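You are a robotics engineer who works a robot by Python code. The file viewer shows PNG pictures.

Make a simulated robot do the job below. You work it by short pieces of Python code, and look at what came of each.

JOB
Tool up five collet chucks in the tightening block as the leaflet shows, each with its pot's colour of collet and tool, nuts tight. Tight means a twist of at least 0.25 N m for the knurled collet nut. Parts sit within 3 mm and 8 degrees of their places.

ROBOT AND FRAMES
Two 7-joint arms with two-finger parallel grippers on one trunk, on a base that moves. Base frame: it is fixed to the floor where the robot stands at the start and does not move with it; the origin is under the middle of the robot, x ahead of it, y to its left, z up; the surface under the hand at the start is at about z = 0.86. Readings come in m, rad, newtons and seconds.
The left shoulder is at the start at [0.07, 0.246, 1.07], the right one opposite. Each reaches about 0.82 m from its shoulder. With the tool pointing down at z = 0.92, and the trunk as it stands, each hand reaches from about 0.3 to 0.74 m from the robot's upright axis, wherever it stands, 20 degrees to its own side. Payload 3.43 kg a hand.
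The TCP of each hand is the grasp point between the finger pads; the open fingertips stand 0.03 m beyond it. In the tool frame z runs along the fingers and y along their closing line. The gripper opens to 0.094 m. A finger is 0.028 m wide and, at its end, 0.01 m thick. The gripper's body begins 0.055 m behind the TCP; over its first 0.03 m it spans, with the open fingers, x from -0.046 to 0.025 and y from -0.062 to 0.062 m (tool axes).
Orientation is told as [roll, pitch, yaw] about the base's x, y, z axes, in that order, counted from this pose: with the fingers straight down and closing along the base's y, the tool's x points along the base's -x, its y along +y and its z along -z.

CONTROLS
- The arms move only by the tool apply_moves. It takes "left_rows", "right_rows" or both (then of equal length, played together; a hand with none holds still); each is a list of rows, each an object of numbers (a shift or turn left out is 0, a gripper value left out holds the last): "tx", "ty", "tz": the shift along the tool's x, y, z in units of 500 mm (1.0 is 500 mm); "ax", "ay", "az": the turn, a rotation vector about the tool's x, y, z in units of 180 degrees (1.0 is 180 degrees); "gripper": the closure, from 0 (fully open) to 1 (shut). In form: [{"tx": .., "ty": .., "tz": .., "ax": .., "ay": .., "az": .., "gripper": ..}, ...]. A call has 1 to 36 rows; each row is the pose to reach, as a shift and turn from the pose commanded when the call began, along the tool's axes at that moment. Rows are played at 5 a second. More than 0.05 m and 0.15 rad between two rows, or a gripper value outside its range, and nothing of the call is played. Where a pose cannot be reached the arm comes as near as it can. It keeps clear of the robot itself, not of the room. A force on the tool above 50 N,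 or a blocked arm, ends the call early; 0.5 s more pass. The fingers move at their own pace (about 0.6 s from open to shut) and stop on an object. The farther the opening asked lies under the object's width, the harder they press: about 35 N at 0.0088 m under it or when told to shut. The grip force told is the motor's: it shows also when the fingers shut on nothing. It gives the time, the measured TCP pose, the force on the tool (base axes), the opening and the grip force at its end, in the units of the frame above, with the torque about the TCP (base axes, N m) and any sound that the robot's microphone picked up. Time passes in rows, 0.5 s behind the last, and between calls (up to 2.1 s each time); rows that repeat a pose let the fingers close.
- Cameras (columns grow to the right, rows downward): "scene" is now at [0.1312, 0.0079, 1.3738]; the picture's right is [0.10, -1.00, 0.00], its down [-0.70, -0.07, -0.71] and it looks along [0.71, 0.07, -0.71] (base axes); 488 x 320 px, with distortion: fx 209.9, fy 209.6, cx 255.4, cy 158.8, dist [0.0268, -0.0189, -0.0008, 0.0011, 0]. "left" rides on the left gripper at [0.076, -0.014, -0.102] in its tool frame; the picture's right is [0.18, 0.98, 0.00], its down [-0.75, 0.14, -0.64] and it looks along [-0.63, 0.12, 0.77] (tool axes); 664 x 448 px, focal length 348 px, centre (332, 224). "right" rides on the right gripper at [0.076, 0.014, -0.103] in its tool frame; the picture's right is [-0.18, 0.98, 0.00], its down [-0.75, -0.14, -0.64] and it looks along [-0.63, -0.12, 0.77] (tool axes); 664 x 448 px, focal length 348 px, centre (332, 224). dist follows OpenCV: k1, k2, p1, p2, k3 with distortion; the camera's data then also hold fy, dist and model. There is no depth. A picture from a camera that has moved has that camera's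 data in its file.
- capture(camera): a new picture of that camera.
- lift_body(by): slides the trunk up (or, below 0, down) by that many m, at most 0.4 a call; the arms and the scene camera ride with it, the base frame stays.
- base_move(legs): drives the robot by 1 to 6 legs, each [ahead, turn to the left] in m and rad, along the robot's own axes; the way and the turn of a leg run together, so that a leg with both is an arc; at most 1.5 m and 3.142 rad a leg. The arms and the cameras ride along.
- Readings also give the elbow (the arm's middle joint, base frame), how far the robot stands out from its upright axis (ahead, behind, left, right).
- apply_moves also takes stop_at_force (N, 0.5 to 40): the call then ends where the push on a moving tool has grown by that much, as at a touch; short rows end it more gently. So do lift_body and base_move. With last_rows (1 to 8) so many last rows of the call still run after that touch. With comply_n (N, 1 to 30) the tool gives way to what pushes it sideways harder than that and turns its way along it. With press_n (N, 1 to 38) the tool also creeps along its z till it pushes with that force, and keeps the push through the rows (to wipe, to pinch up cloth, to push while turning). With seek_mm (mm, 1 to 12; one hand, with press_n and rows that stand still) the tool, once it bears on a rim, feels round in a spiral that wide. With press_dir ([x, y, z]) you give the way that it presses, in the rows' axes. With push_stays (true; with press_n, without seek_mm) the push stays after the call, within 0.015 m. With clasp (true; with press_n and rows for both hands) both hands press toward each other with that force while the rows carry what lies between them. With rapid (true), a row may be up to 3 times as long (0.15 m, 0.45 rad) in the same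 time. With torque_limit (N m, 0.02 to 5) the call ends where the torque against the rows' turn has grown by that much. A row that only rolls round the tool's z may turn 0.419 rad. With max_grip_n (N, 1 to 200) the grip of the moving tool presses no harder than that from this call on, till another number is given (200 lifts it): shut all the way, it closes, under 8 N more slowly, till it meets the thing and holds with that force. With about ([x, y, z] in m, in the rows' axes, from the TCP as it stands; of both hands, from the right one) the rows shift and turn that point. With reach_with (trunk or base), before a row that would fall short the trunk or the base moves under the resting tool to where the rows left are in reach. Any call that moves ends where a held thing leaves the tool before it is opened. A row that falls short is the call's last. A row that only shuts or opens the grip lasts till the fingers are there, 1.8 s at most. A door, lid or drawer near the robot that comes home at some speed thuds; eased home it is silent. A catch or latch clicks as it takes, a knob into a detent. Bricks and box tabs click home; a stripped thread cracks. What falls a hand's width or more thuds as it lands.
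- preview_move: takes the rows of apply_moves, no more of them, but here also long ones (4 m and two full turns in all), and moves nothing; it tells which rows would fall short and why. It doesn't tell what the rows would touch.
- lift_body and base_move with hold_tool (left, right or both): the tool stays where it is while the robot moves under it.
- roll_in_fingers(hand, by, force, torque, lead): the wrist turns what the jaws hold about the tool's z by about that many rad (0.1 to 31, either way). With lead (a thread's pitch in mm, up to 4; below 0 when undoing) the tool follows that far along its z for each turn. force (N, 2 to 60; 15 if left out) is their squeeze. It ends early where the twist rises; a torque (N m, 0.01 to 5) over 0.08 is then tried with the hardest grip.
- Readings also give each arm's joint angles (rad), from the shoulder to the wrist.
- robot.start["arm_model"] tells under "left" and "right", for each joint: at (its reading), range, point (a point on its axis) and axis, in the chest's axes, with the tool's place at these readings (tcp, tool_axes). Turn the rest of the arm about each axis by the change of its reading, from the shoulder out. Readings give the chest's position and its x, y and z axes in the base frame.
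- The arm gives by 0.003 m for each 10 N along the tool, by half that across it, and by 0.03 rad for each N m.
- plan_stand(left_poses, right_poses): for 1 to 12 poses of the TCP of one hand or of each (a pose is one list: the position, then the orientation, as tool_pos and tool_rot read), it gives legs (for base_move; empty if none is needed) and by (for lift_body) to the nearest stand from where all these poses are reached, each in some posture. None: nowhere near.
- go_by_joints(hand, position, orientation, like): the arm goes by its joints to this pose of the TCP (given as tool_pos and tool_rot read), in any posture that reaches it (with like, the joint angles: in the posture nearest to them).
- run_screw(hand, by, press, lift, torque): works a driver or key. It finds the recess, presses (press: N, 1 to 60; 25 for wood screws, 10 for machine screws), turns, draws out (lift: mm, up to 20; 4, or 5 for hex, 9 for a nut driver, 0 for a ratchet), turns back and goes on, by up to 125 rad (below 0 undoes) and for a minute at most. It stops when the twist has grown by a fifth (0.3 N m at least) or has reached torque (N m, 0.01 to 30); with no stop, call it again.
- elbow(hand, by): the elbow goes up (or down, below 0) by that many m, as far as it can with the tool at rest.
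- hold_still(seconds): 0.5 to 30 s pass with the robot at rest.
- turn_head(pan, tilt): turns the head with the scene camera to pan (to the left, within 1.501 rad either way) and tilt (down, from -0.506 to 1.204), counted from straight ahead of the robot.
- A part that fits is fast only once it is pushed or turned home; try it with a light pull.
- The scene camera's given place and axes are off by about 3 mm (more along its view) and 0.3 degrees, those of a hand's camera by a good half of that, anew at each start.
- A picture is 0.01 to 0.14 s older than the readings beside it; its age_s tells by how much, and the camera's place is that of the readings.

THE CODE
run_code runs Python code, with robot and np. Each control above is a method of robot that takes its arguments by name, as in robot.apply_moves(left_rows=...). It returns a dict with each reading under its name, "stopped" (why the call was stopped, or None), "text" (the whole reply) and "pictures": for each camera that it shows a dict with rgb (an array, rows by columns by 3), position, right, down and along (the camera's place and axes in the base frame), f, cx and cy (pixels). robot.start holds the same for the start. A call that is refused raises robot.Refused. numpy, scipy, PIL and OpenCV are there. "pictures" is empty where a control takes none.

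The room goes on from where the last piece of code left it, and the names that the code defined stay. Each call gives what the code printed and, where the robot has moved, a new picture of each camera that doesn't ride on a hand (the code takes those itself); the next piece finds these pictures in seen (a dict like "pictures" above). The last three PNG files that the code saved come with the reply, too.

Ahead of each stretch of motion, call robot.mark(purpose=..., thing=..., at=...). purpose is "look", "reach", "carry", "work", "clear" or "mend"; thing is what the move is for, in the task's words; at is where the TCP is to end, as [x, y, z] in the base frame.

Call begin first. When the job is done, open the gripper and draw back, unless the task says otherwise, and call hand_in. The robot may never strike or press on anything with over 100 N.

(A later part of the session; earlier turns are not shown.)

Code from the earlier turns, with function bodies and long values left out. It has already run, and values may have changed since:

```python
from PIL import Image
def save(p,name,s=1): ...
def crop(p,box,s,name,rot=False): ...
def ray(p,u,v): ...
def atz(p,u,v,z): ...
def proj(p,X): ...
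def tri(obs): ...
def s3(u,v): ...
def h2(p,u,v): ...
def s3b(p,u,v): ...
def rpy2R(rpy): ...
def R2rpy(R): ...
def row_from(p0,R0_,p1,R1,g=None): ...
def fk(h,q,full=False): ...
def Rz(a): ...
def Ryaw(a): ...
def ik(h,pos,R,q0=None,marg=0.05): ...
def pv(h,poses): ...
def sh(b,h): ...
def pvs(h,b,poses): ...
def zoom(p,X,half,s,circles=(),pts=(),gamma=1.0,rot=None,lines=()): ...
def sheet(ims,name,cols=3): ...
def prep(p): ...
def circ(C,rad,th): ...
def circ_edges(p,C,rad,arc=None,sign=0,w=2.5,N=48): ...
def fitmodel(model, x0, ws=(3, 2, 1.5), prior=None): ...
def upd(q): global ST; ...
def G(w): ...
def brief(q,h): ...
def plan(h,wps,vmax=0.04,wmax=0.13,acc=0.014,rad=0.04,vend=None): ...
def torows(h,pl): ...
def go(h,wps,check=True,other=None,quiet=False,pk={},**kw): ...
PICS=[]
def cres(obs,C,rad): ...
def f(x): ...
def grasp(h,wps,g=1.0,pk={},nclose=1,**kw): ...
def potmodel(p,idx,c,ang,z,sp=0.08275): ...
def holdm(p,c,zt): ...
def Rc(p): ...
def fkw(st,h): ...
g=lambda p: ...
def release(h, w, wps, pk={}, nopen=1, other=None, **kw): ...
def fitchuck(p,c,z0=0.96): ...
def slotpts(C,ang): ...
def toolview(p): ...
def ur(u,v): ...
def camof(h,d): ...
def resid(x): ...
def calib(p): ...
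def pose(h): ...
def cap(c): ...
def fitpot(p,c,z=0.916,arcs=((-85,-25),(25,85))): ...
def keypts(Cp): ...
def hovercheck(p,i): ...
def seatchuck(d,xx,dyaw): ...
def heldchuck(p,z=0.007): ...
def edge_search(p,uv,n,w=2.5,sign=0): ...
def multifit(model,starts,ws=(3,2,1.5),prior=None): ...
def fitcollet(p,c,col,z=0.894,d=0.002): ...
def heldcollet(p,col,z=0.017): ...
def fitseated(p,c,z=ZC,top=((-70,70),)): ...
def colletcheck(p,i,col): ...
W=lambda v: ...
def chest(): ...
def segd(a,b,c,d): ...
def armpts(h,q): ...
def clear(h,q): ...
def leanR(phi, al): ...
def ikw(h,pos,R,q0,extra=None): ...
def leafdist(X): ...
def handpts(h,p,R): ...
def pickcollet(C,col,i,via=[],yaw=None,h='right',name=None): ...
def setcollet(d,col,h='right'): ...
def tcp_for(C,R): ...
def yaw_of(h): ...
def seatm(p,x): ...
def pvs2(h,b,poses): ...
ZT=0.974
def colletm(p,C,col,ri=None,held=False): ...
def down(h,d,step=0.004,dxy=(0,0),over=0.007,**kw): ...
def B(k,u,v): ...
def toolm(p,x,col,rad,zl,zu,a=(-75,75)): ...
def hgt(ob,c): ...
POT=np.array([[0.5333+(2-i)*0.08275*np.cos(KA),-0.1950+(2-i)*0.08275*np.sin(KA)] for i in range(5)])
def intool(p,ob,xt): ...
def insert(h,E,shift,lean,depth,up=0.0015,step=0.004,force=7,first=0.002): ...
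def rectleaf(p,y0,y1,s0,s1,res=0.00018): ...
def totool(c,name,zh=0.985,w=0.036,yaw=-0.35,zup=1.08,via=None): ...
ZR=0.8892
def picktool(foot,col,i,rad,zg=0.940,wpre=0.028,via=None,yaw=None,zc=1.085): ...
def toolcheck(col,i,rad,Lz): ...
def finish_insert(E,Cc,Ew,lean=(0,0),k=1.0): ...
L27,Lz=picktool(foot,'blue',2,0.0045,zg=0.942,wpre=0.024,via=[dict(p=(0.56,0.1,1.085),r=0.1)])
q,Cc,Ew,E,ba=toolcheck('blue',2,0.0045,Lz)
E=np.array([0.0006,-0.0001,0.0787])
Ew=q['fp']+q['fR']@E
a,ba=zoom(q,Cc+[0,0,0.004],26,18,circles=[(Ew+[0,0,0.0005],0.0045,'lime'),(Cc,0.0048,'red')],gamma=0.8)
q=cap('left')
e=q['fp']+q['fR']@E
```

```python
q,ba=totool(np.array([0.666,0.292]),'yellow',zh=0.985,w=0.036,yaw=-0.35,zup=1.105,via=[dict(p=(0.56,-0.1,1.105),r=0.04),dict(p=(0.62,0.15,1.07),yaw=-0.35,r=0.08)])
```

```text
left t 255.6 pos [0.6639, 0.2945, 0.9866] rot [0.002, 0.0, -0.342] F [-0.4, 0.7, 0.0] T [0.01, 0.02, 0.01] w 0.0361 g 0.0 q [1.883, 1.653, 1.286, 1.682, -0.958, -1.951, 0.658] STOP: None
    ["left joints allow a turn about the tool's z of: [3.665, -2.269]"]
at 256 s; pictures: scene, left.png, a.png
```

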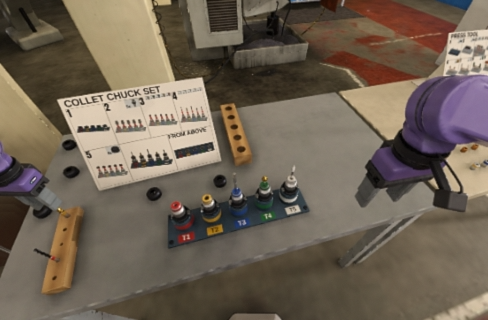

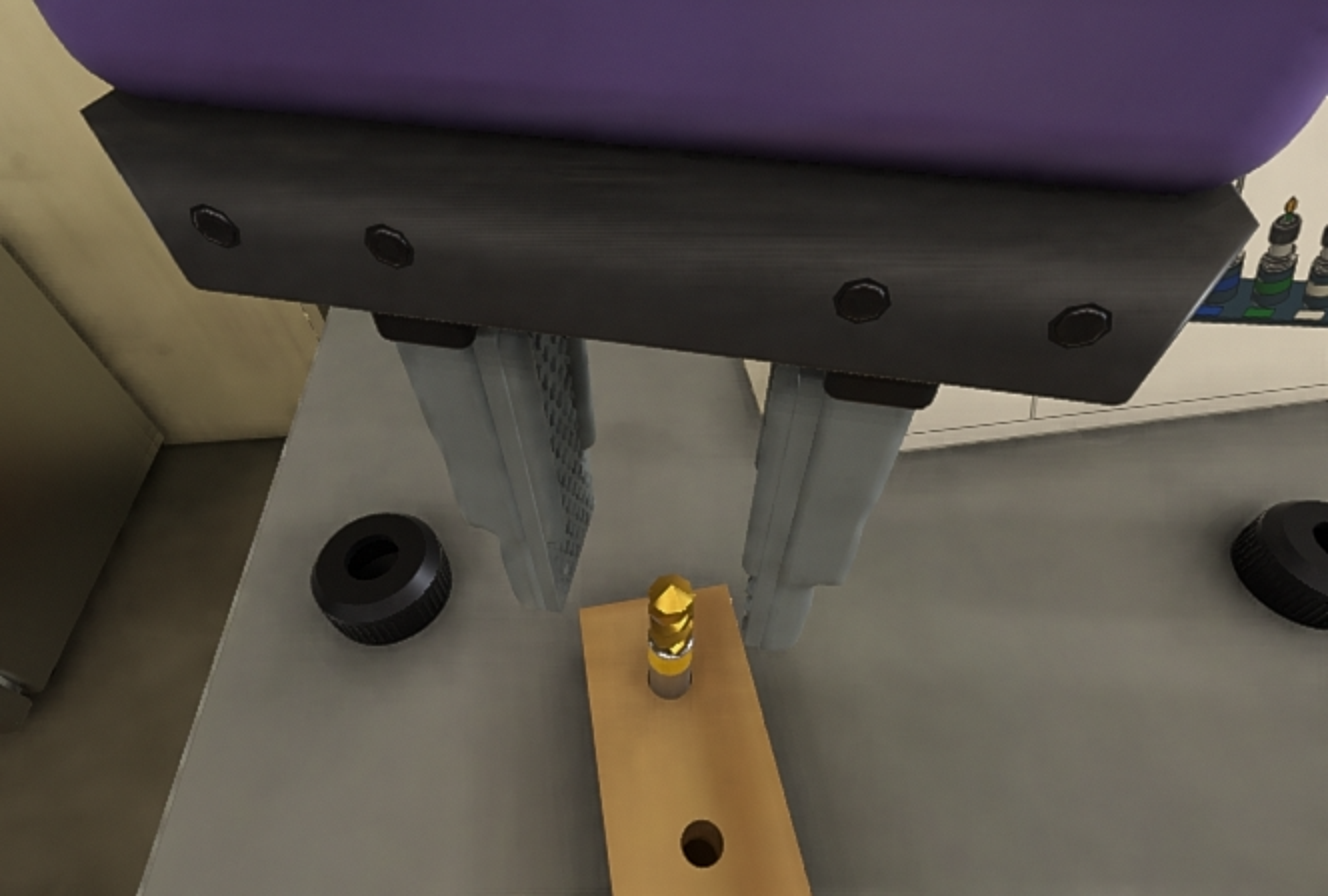

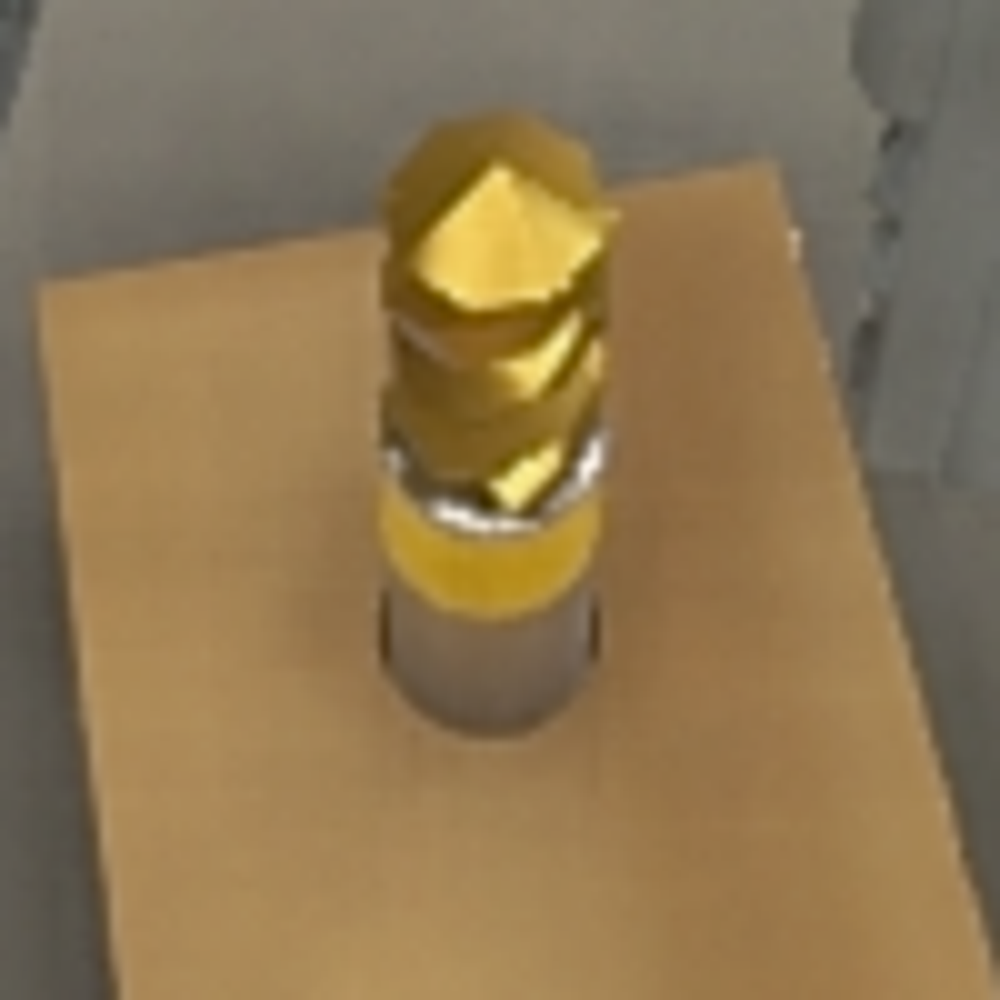

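```python
foot=atz(*ba(490,632),ZR); print(foot)
a,_=zoom(q,np.r_[foot[:2],0.91],40,12,circles=[(foot,0.0058,'lime'),(np.r_[foot[:2],0.943],0.0055,'red')],gamma=0.8); a.save('a.png')
qA=q; print(len(PICS))
b,bb=zoom(q,np.array([0.726,0.384,0.872]),45,11,gamma=0.45); b.save('b.png')
```

```text
[0.6665 0.292  0.8892]
72
at 256 s; pictures: a.png, b.png
```

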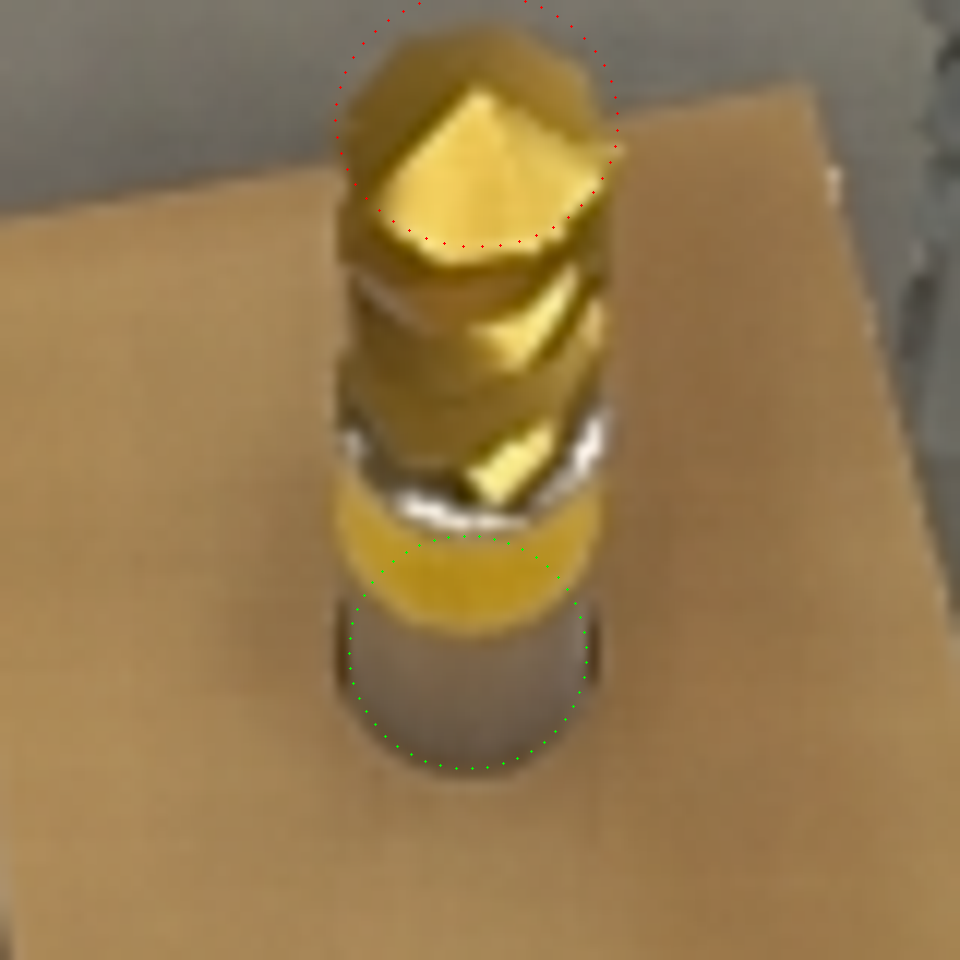

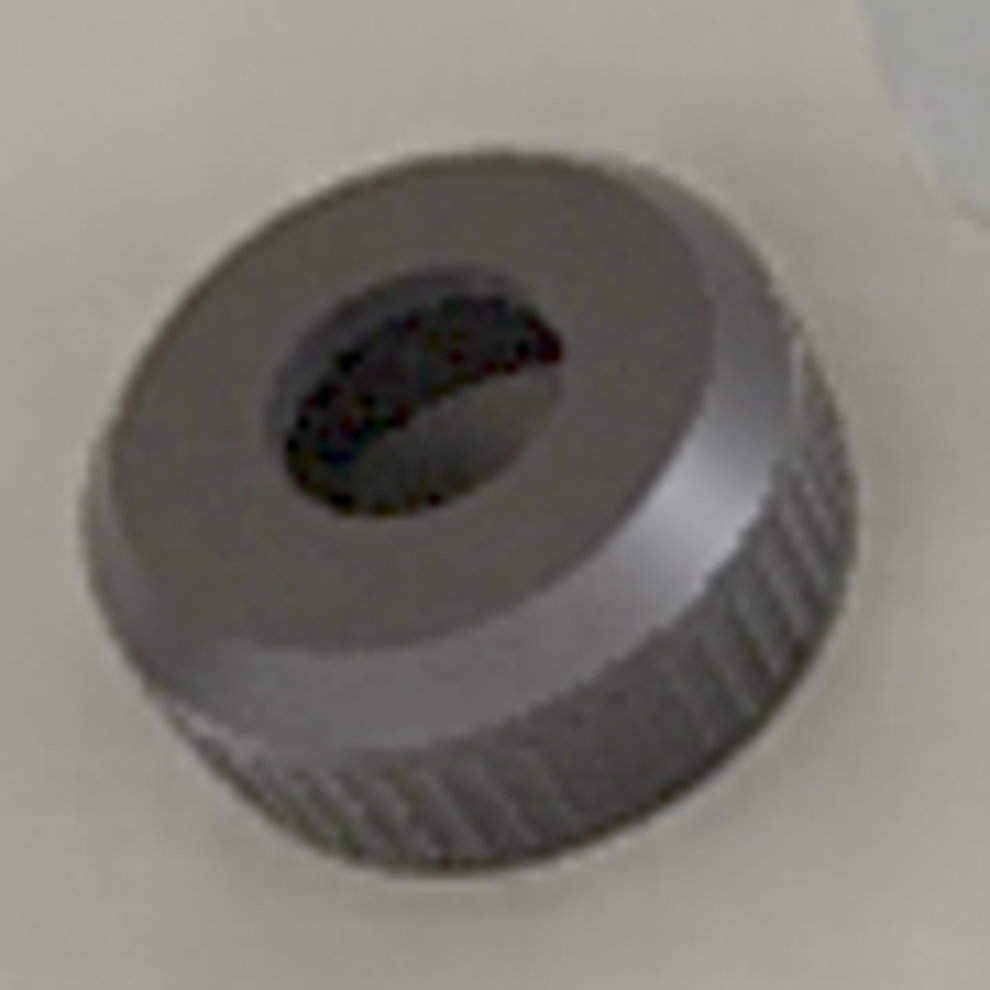

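```python
g,Lz=picktool(foot,'yellow',1,0.006,zg=0.936,wpre=0.028,zc=1.08,via=[dict(p=(0.6,0.12,1.08),r=0.08)])
q,Cc,Ew,E,ba=toolcheck('yellow',1,0.006,Lz)
```

```text
left t 257.4 pos [0.6682, 0.2913, 0.9349] rot [0.002, 0.002, -0.342] F [-0.2, 0.2, 1.1] T [0.07, -0.03, 0.02] w 0.0113 g 35.3 q [1.827, 1.627, 1.189, 1.66, -1.063, -1.742, 0.564] STOP: None
    ["left joints allow a turn about the tool's z of: [3.491, -2.443]"]
end below TCP 0.06927858311401436
left t 261.5 pos [0.5358, -0.1109, 1.0512] rot [0.0, 0.002, -0.342] F [0.4, 0.1, -1.0] T [-0.02, 0.01, -0.03] w 0.0112 g 35.3 q [1.859, 0.813, 1.473, 2.044, -0.719, -1.927, 1.836] STOP: None
    ["left joints allow a turn about the tool's z of: [5.411, -2.618]"]
collet [ 0.538  -0.1136  0.974 ] 0.12 126
end [ 0.5351 -0.1113  0.9817] 0.11 45 tool frame [ 0.0001 -0.0002  0.0693] shift [ 0.0029 -0.0023 -0.0077] tilt [ 0.0005  0.0027 -0.3438]
at 262 s; pictures: scene, b.png, a.png
```

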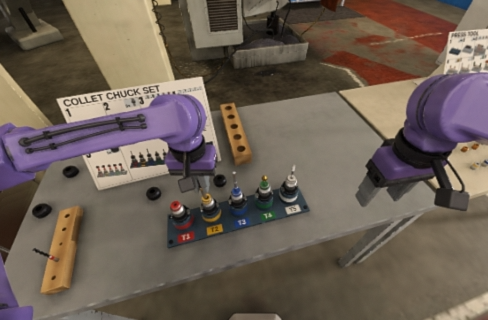

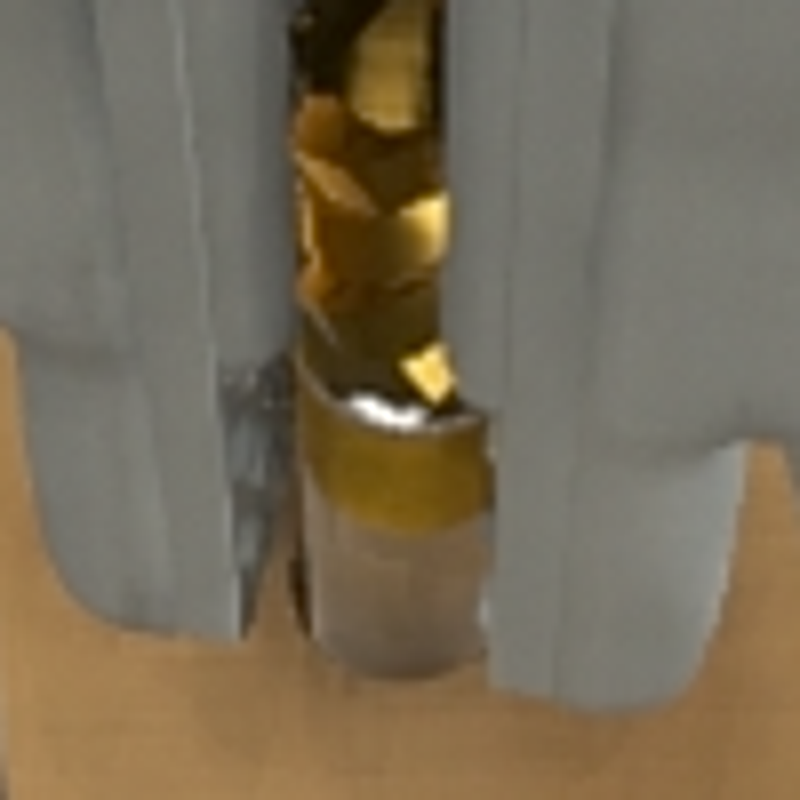

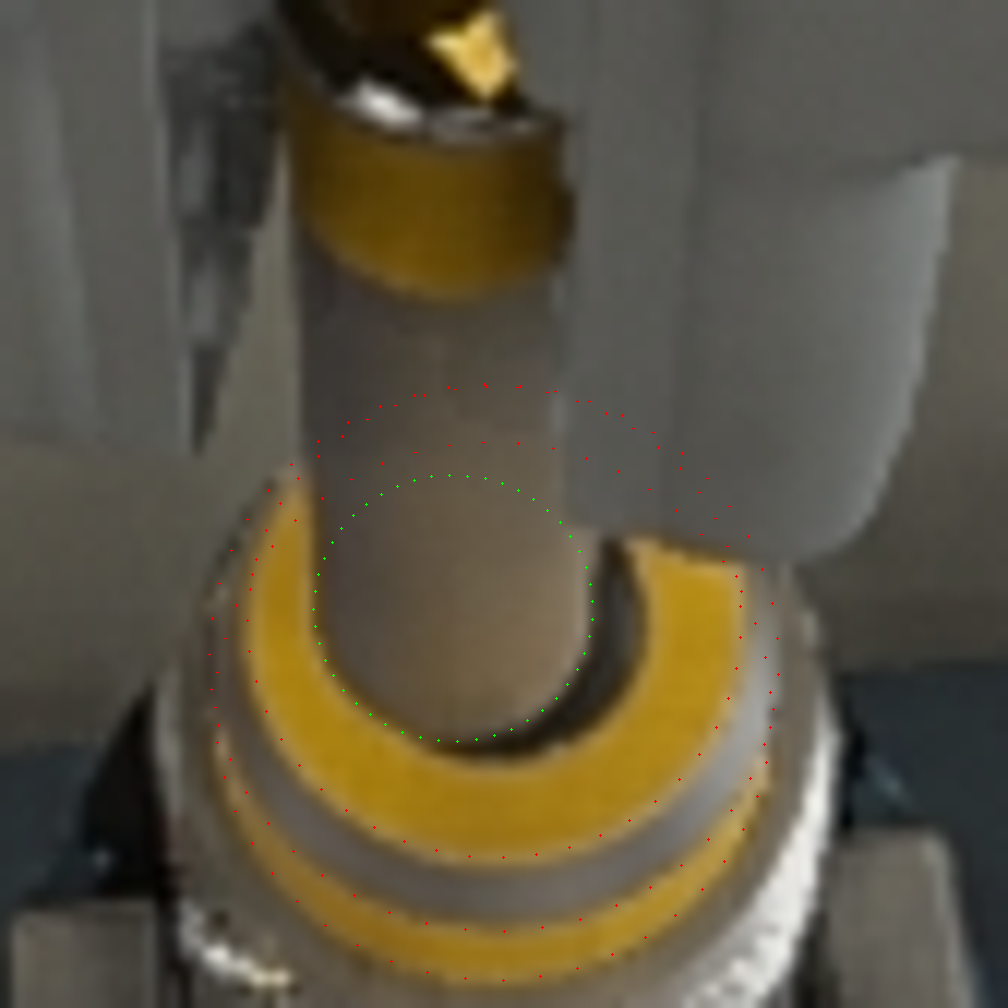

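```python
E0=E.copy()
down('left',0.005,step=0.003,dxy=(Cc-Ew)[:2],over=0.004)
q=cap('left'); Cc,e,n=fitcollet(q,POT[1],'yellow',z=ZT); E=E0; Ew=q['fp']+q['fR']@E; print(Cc,e,n,Ew,Cc-Ew)
a,ba=zoom(q,Cc+[0,0,0.004],28,17,circles=[(Ew+[0,0,0.0005],0.006,'lime'),(Cc,0.0065,'red')],gamma=0.8); a.save('a.png')
```

```text
left t 262.4 pos [0.5378, -0.1132, 1.0459] rot [0.0, 0.004, -0.346] F [0.4, 0.6, -0.5] T [0.0, 0.02, 0.02] w 0.0112 g 35.2 q [1.824, 0.808, 1.491, 2.035, -0.74, -1.934, 1.838] STOP: None
    ["left joints allow a turn about the tool's z of: [5.411, -2.618]"]
[ 0.5384 -0.1138  0.974 ] 0.1 127 [ 0.5375 -0.1134  0.9771] [ 0.001  -0.0004 -0.0031]
at 262 s; pictures: scene, a.png
```

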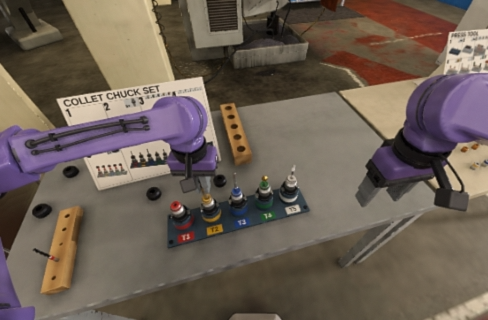

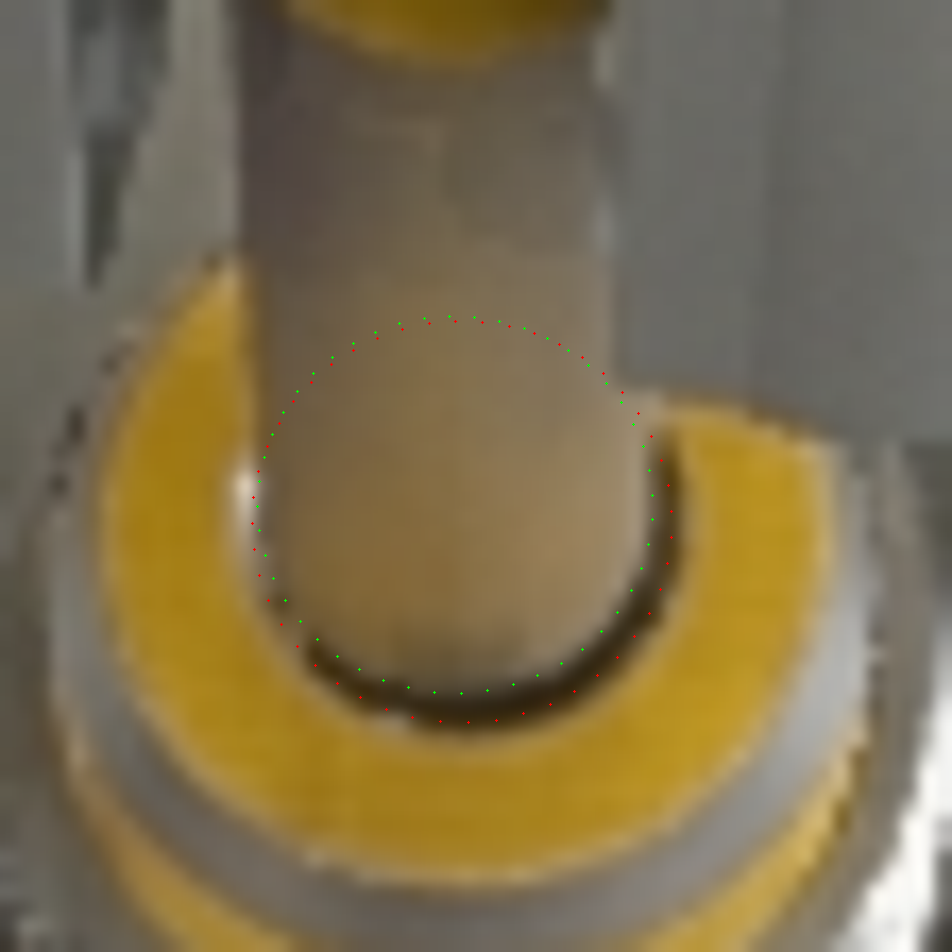

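```python
insert('left',E,(Cc-Ew)[:2]+[-0.0002,0],(0,0),Ew[2]-ZT+0.040,up=0,force=11)
q=cap('left'); e=q['fp']+q['fR']@E; print('end',e,'depth',ZT-e[2])
zoom(q,Cc,60,8,gamma=0.8)[0].save('a.png')
```

```text
left t 265.7 pos [0.5387, -0.114, 1.0088] rot [-0.002, -0.003, -0.344] F [-2.3, -1.7, 0.0] T [-0.07, 0.1, 0.02] w 0.0112 g 35.0 q [1.763, 0.815, 1.45, 2.053, -0.864, -1.847, 1.801] STOP: stopped in row 12 (left hand): the force on the tool changed by as much as was asked; the commanded pose now lies on the row's line, as far along as the tool got
    ["left joints allow a turn about the tool's z of: [5.411, -2.618]", "stopped in row 12 (left hand): the force on the tool changed by as much as was asked; the commanded pose now lies on the row's line, as far along as the tool got"]
end [ 0.5391 -0.114   0.9398] depth 0.034222965893161206
at 266 s; pictures: scene, a.png
```

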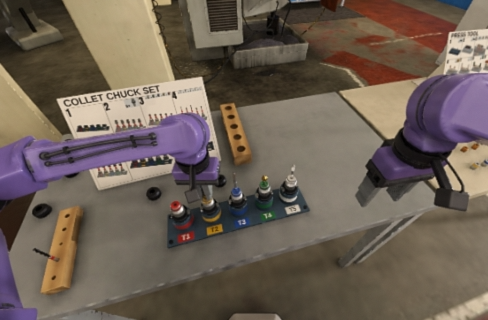

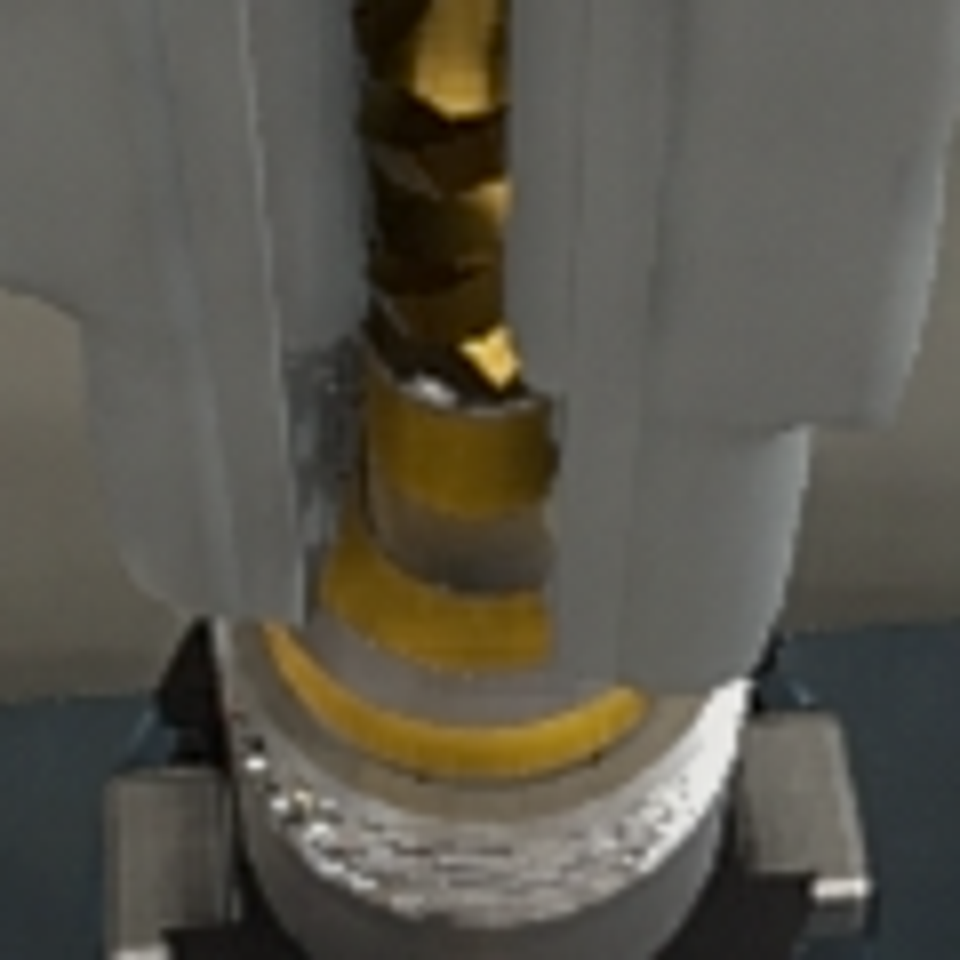

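```python
q,ba=totool(np.array([0.5357,0.2885]),'red',zh=1.0,w=0.036,yaw=-0.35,zup=1.075,via=[dict(p=(0.58,0.09,1.07),yaw=-0.35,r=0.08)])
```

```text
left t 269.8 pos [0.5368, 0.2874, 0.9994] rot [0.006, 0.001, -0.354] F [0.3, -0.2, -0.3] T [0.02, 0.0, 0.04] w 0.0361 g 0.0 q [2.019, 2.089, 1.316, 2.176, -0.852, -2.279, 0.908] STOP: None
    ["left joints allow a turn about the tool's z of: [4.189, -2.269]"]
at 270 s; pictures: scene, left.png, a.png
```

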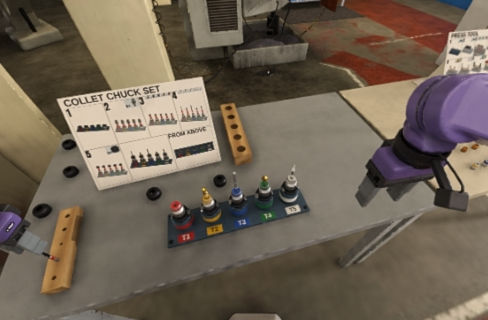

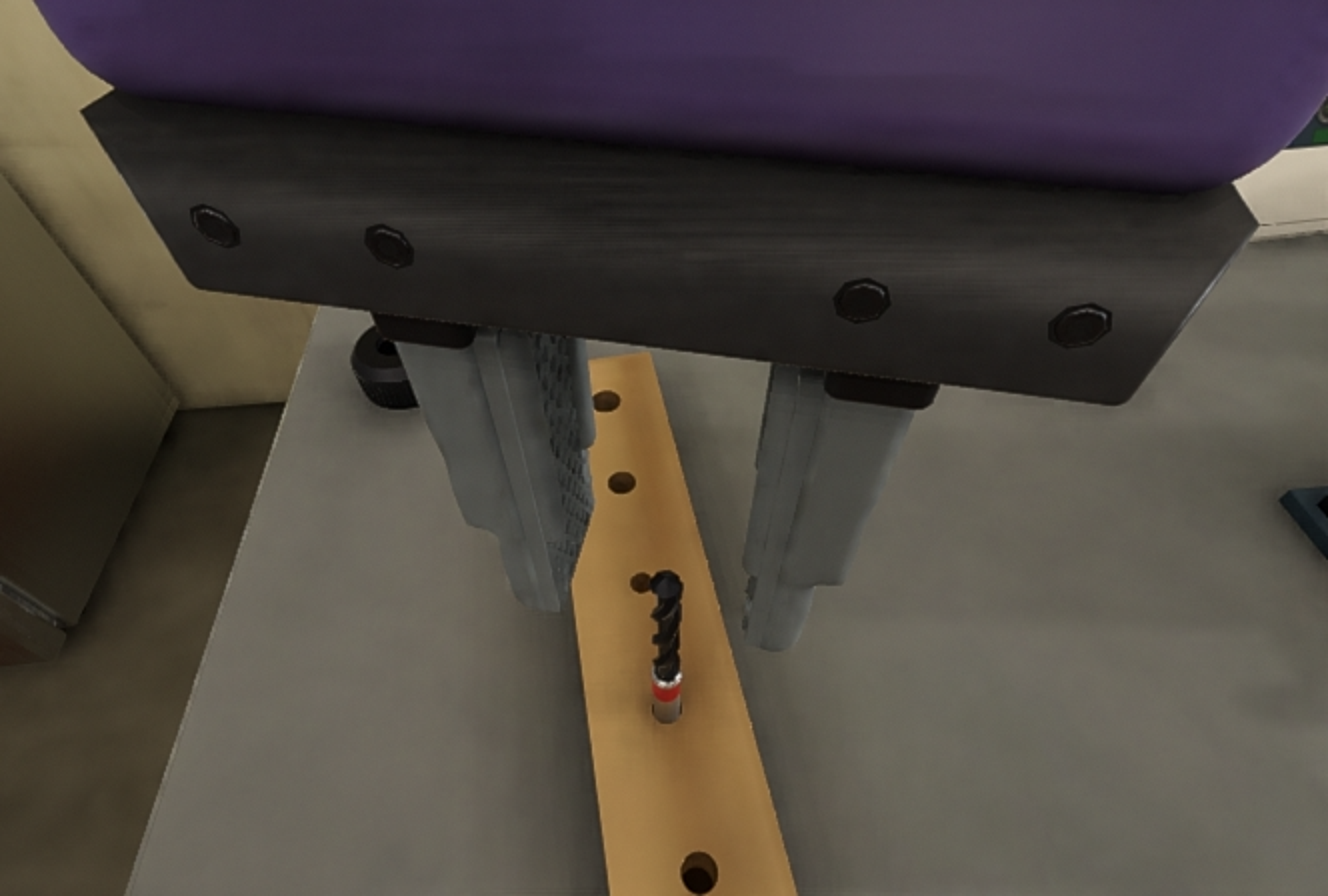

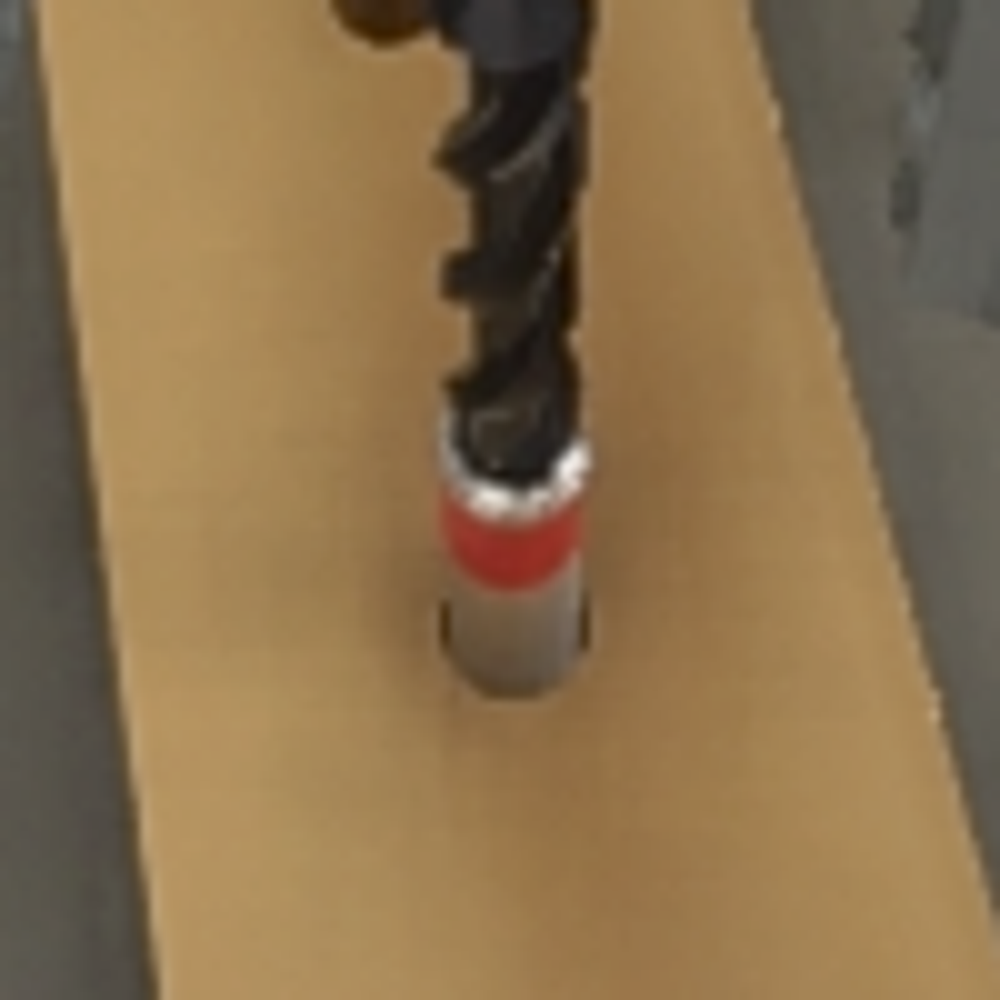

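```python
foot=atz(*ba(516,627),ZR); print(foot); assert np.linalg.norm(foot[:2]-[0.5357,0.2885])<0.003
g,Lz=picktool(foot,'red',0,0.004,zg=0.938,wpre=0.026,zc=1.08,via=[dict(p=(0.57,0.13,1.08),r=0.08)])
q,Cc,Ew,E,ba=toolcheck('red',0,0.004,Lz)
```

```text
[0.5353 0.2876 0.8892]
left t 271.8 pos [0.5356, 0.2885, 0.9399] rot [-0.003, -0.005, -0.354] F [-0.3, -0.3, 0.1] T [-0.02, 0.04, 0.04] w 0.007 g 34.4 q [2.126, 2.166, 1.073, 2.164, -1.1, -2.121, 0.764] STOP: None
    ["left joints allow a turn about the tool's z of: [4.189, -2.269]"]
end below TCP 0.07481627379207856
left t 275.3 pos [0.5435, -0.0274, 1.0558] rot [0.003, 0.002, -0.354] F [-0.1, 0.0, -0.5] T [-0.04, -0.01, 0.02] w 0.007 g 35.4 q [1.885, 1.107, 1.466, 2.182, -0.689, -2.011, 1.721] STOP: None
    ["left joints allow a turn about the tool's z of: [5.236, -1.396]"]
collet [ 0.5435 -0.0324  0.974 ] 0.16 130
end [ 0.5435 -0.0275  0.9807] 0.12 47 tool frame [ 0.0002 -0.0002  0.0748] shift [ 0.     -0.0049 -0.0067] tilt [ 0.0026  0.0014 -0.3535]
at 275 s; pictures: scene, b.png, a.png
```

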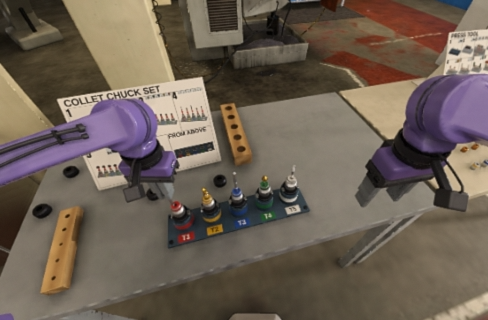

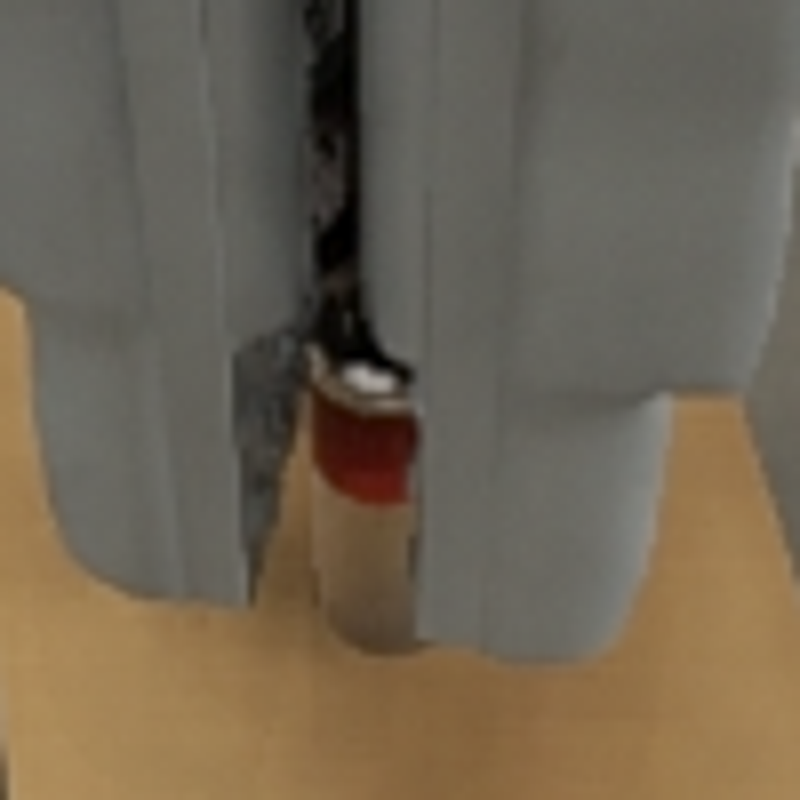

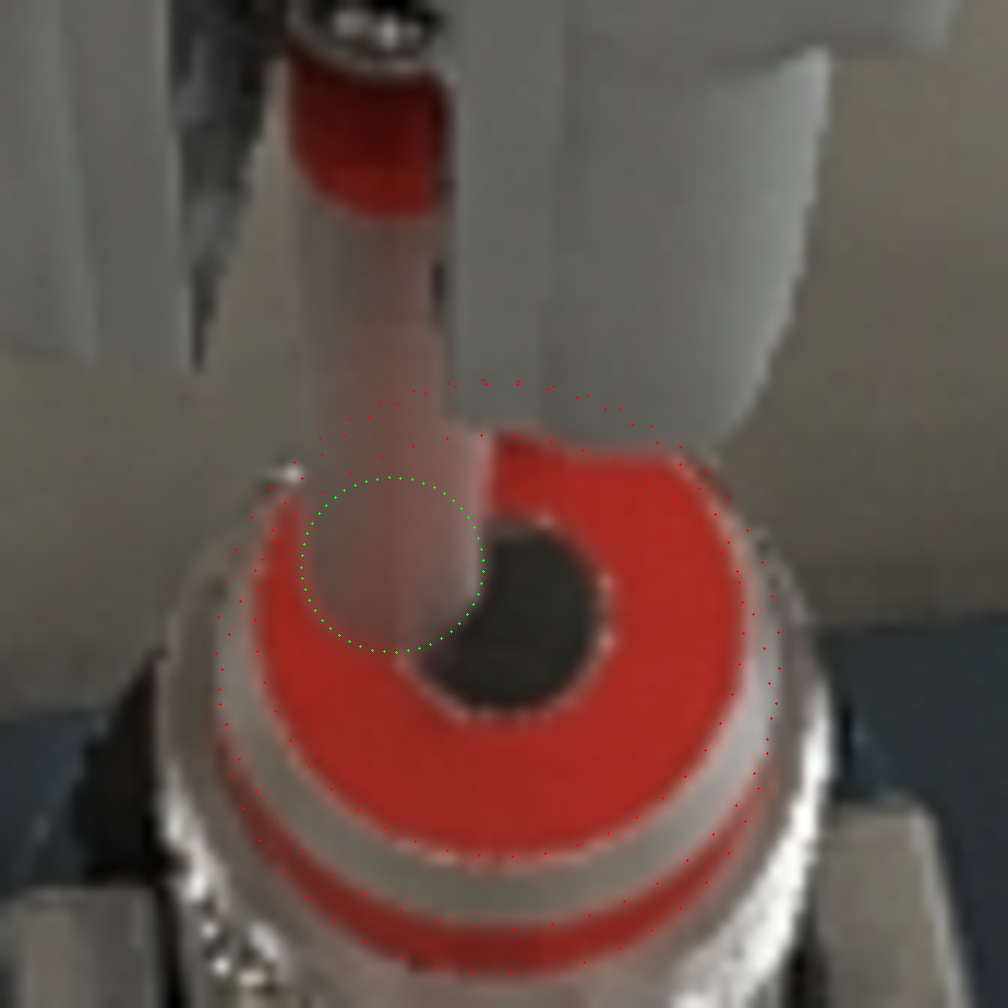

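```python
E0=E.copy()
down('left',0.004,step=0.002,dxy=(Cc-Ew)[:2],over=0.004)
q=cap('left'); Cc,e,n=fitcollet(q,Cc[:2],'red',z=ZT); E=E0; Ew=q['fp']+q['fR']@E; print(Cc,e,n,Ew,Cc-Ew)
a,ba=zoom(q,Cc+[0,0,0.004],28,17,circles=[(Ew+[0,0,0.0005],0.004,'lime'),(Cc,0.0045,'yellow')],gamma=0.8); a.save('a.png')
```

```text
left t 276.1 pos [0.5438, -0.0328, 1.053] rot [0.003, 0.003, -0.354] F [0.1, -0.2, -0.4] T [0.01, 0.0, 0.0] w 0.007 g 34.7 q [1.874, 1.089, 1.463, 2.175, -0.707, -1.993, 1.721] STOP: None
    ["left joints allow a turn about the tool's z of: [5.236, -2.443]"]
[ 0.5428 -0.032   0.974 ] 0.11 134 [ 0.5429 -0.0325  0.9771] [-0.0002  0.0005 -0.0031]
at 276 s; pictures: scene, a.png
```

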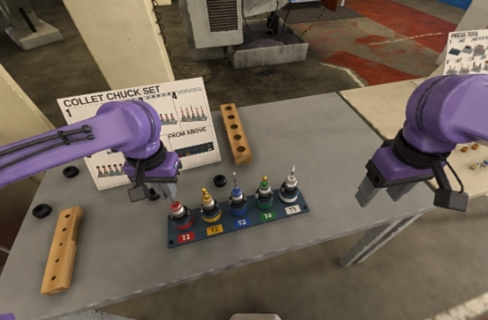

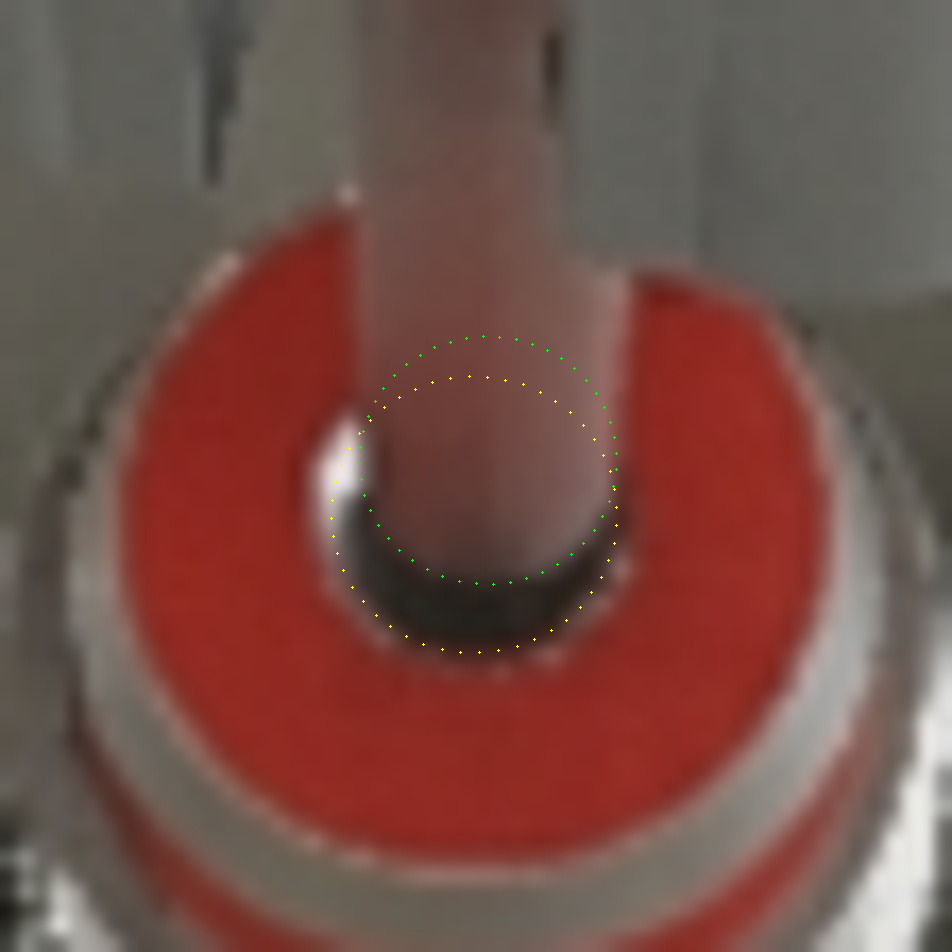

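```python
insert('left',E,(Cc-Ew)[:2]+[-0.0002,0],(0,0),Ew[2]-ZT+0.040,up=0,force=11)
q=cap('left'); e=q['fp']+q['fR']@E; print('end',e,'depth',ZT-e[2])
zoom(q,Cc,60,8,gamma=0.8)[0].save('a.png')
```

```text
left t 279.3 pos [0.5451, -0.0324, 1.0162] rot [0.003, 0.0, -0.354] F [-0.5, 1.3, 0.8] T [-0.02, 0.02, 0.0] w 0.007 g 35.1 q [1.78, 1.1, 1.456, 2.194, -0.831, -1.922, 1.689] STOP: stopped in row 12 (left hand): the force on the tool changed by as much as was asked; the commanded pose now lies on the row's line, as far along as the tool got
    ["left joints allow a turn about the tool's z of: [5.236, -1.396]", "stopped in row 12 (left hand): the force on the tool changed by as much as was asked; the commanded pose now lies on the row's line, as far along as the tool got"]
end [ 0.5439 -0.0328  0.9413] depth 0.032715082252970484
at 279 s; pictures: scene, a.png
```

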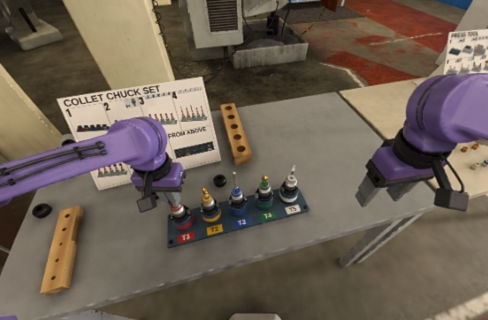

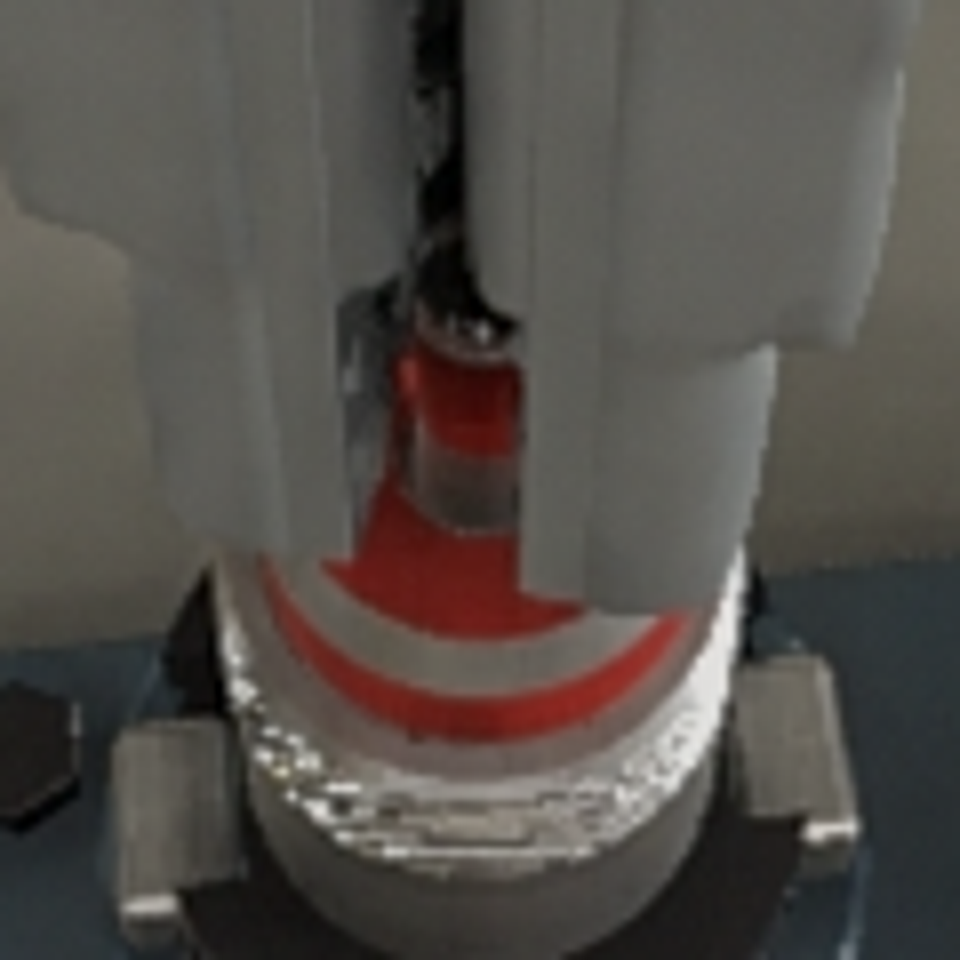

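```python
from scipy.optimize import least_squares
b,bb=zoom(qA,np.array([0.726,0.384,0.872]),45,11,gamma=0.45)
base=[(200,757),(300,843),(450,876),(600,840),(750,738),(830,630),(857,530)]
sho=[(260,745),(380,753),(500,720),(620,660),(720,560),(785,440),(795,350),(82,520),(110,620)]
top=[(250,645),(350,650),(480,620),(600,540),(690,420),(718,320),(690,225),(600,160),(500,148),(350,185),(200,300),(115,420),(108,500)]
hole=[(265,420),(290,485),(370,518),(480,490),(550,420),(562,350),(520,280),(450,265),(350,300),(285,370)]
def res(x):
    o=[]
    for pts,z,r in ((base,0.86,x[2]),(sho,0.86+x[3],x[2]),(top,0.86+x[4],x[5]),(hole,0.86+x[4],x[6])):
        for u,v in pts: o.append(np.linalg.norm(atz(*bb(u,v),z)[:2]-x[:2])-r)
    return np.array(o)*1000
s=least_squares(res,[0.726,0.384,0.021,0.016,0.022,0.018,0.009]); print(s.x,np.abs(s.fun).max(),s.fun.std())
x=s.x
zoom(qA,np.array([0.726,0.384,0.872]),45,11,gamma=0.45,circles=[([x[0],x[1],0.86],x[2],'red'),([x[0],x[1],0.86+x[3]],x[2],'lime'),([x[0],x[1],0.86+x[4]],x[5],'cyan'),([x[0],x[1],0.86+x[4]],x[6],'cyan'),([x[0],x[1],0.86],0.0165,'yellow')])[0].save('b.png')
```

```text
[0.7273 0.3853 0.0219 0.0173 0.0223 0.018  0.009 ] 1.111157885141458 0.34298919864705313
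at 279 s; pictures: b.png
```

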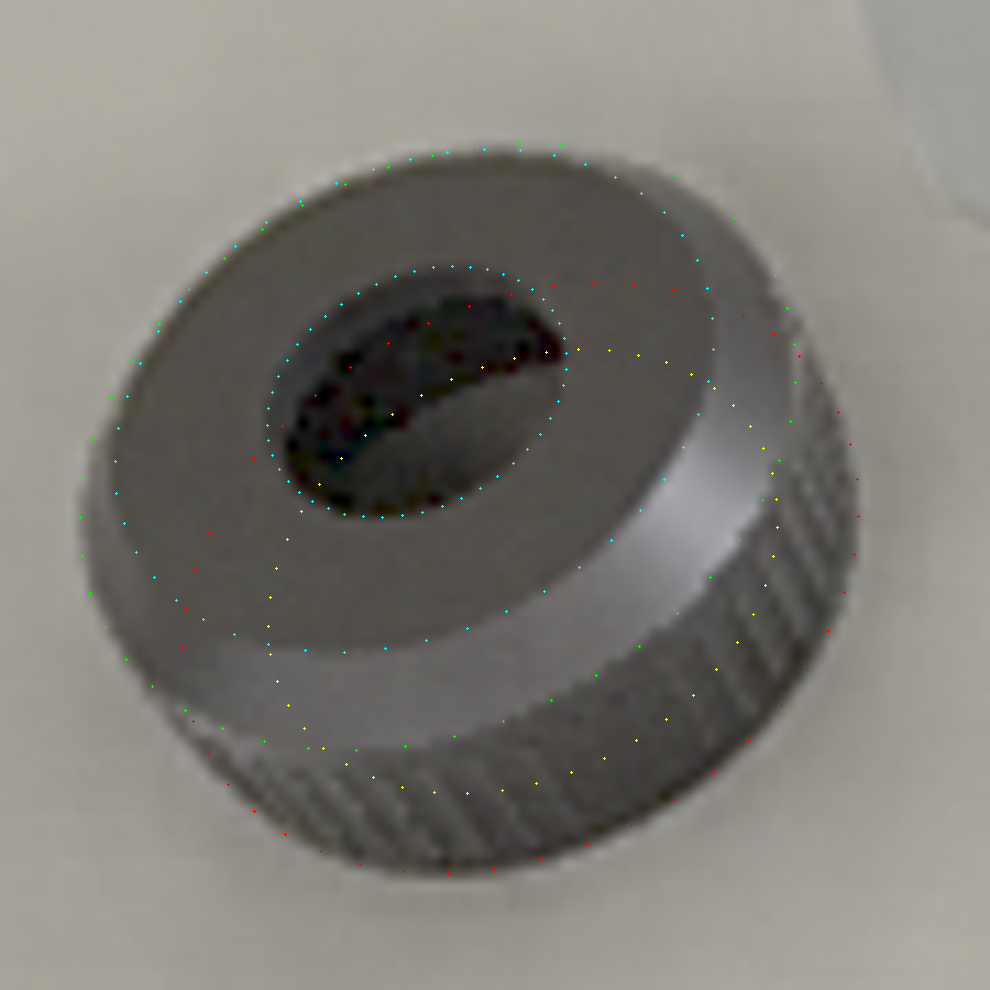

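```python
ims=[]
for k,ft in ((66,(0.4916,0.2865)),(76,(0.5353,0.2876))):
    p=PICS[k]
    im,bk=zoom(p,np.r_[ft,0.94],70,7,gamma=0.7,pts=[(np.r_[ft,z],'lime') for z in (0.8892,0.93,0.95,0.96,0.97,0.98,0.99)]); ims.append((im,bk))
W=Image.new('RGB',(1960,980)); W.paste(ims[0][0],(0,0)); W.paste(ims[1][0],(980,0)); W.save('a.png')
crop(PICS[80],(0,0,664,448),2,'left.png',True)
sc=cap('scene'); 
zoom(sc,np.r_[POT[2],0.99],75,8,gamma=0.8,pts=[(np.r_[POT[i],z],'lime') for i in range(5) for z in (0.974,1.0,1.02,1.04,1.06)])[0].save('b.png')
```

```text
at 279 s; pictures: a.png, left.png, b.png
```

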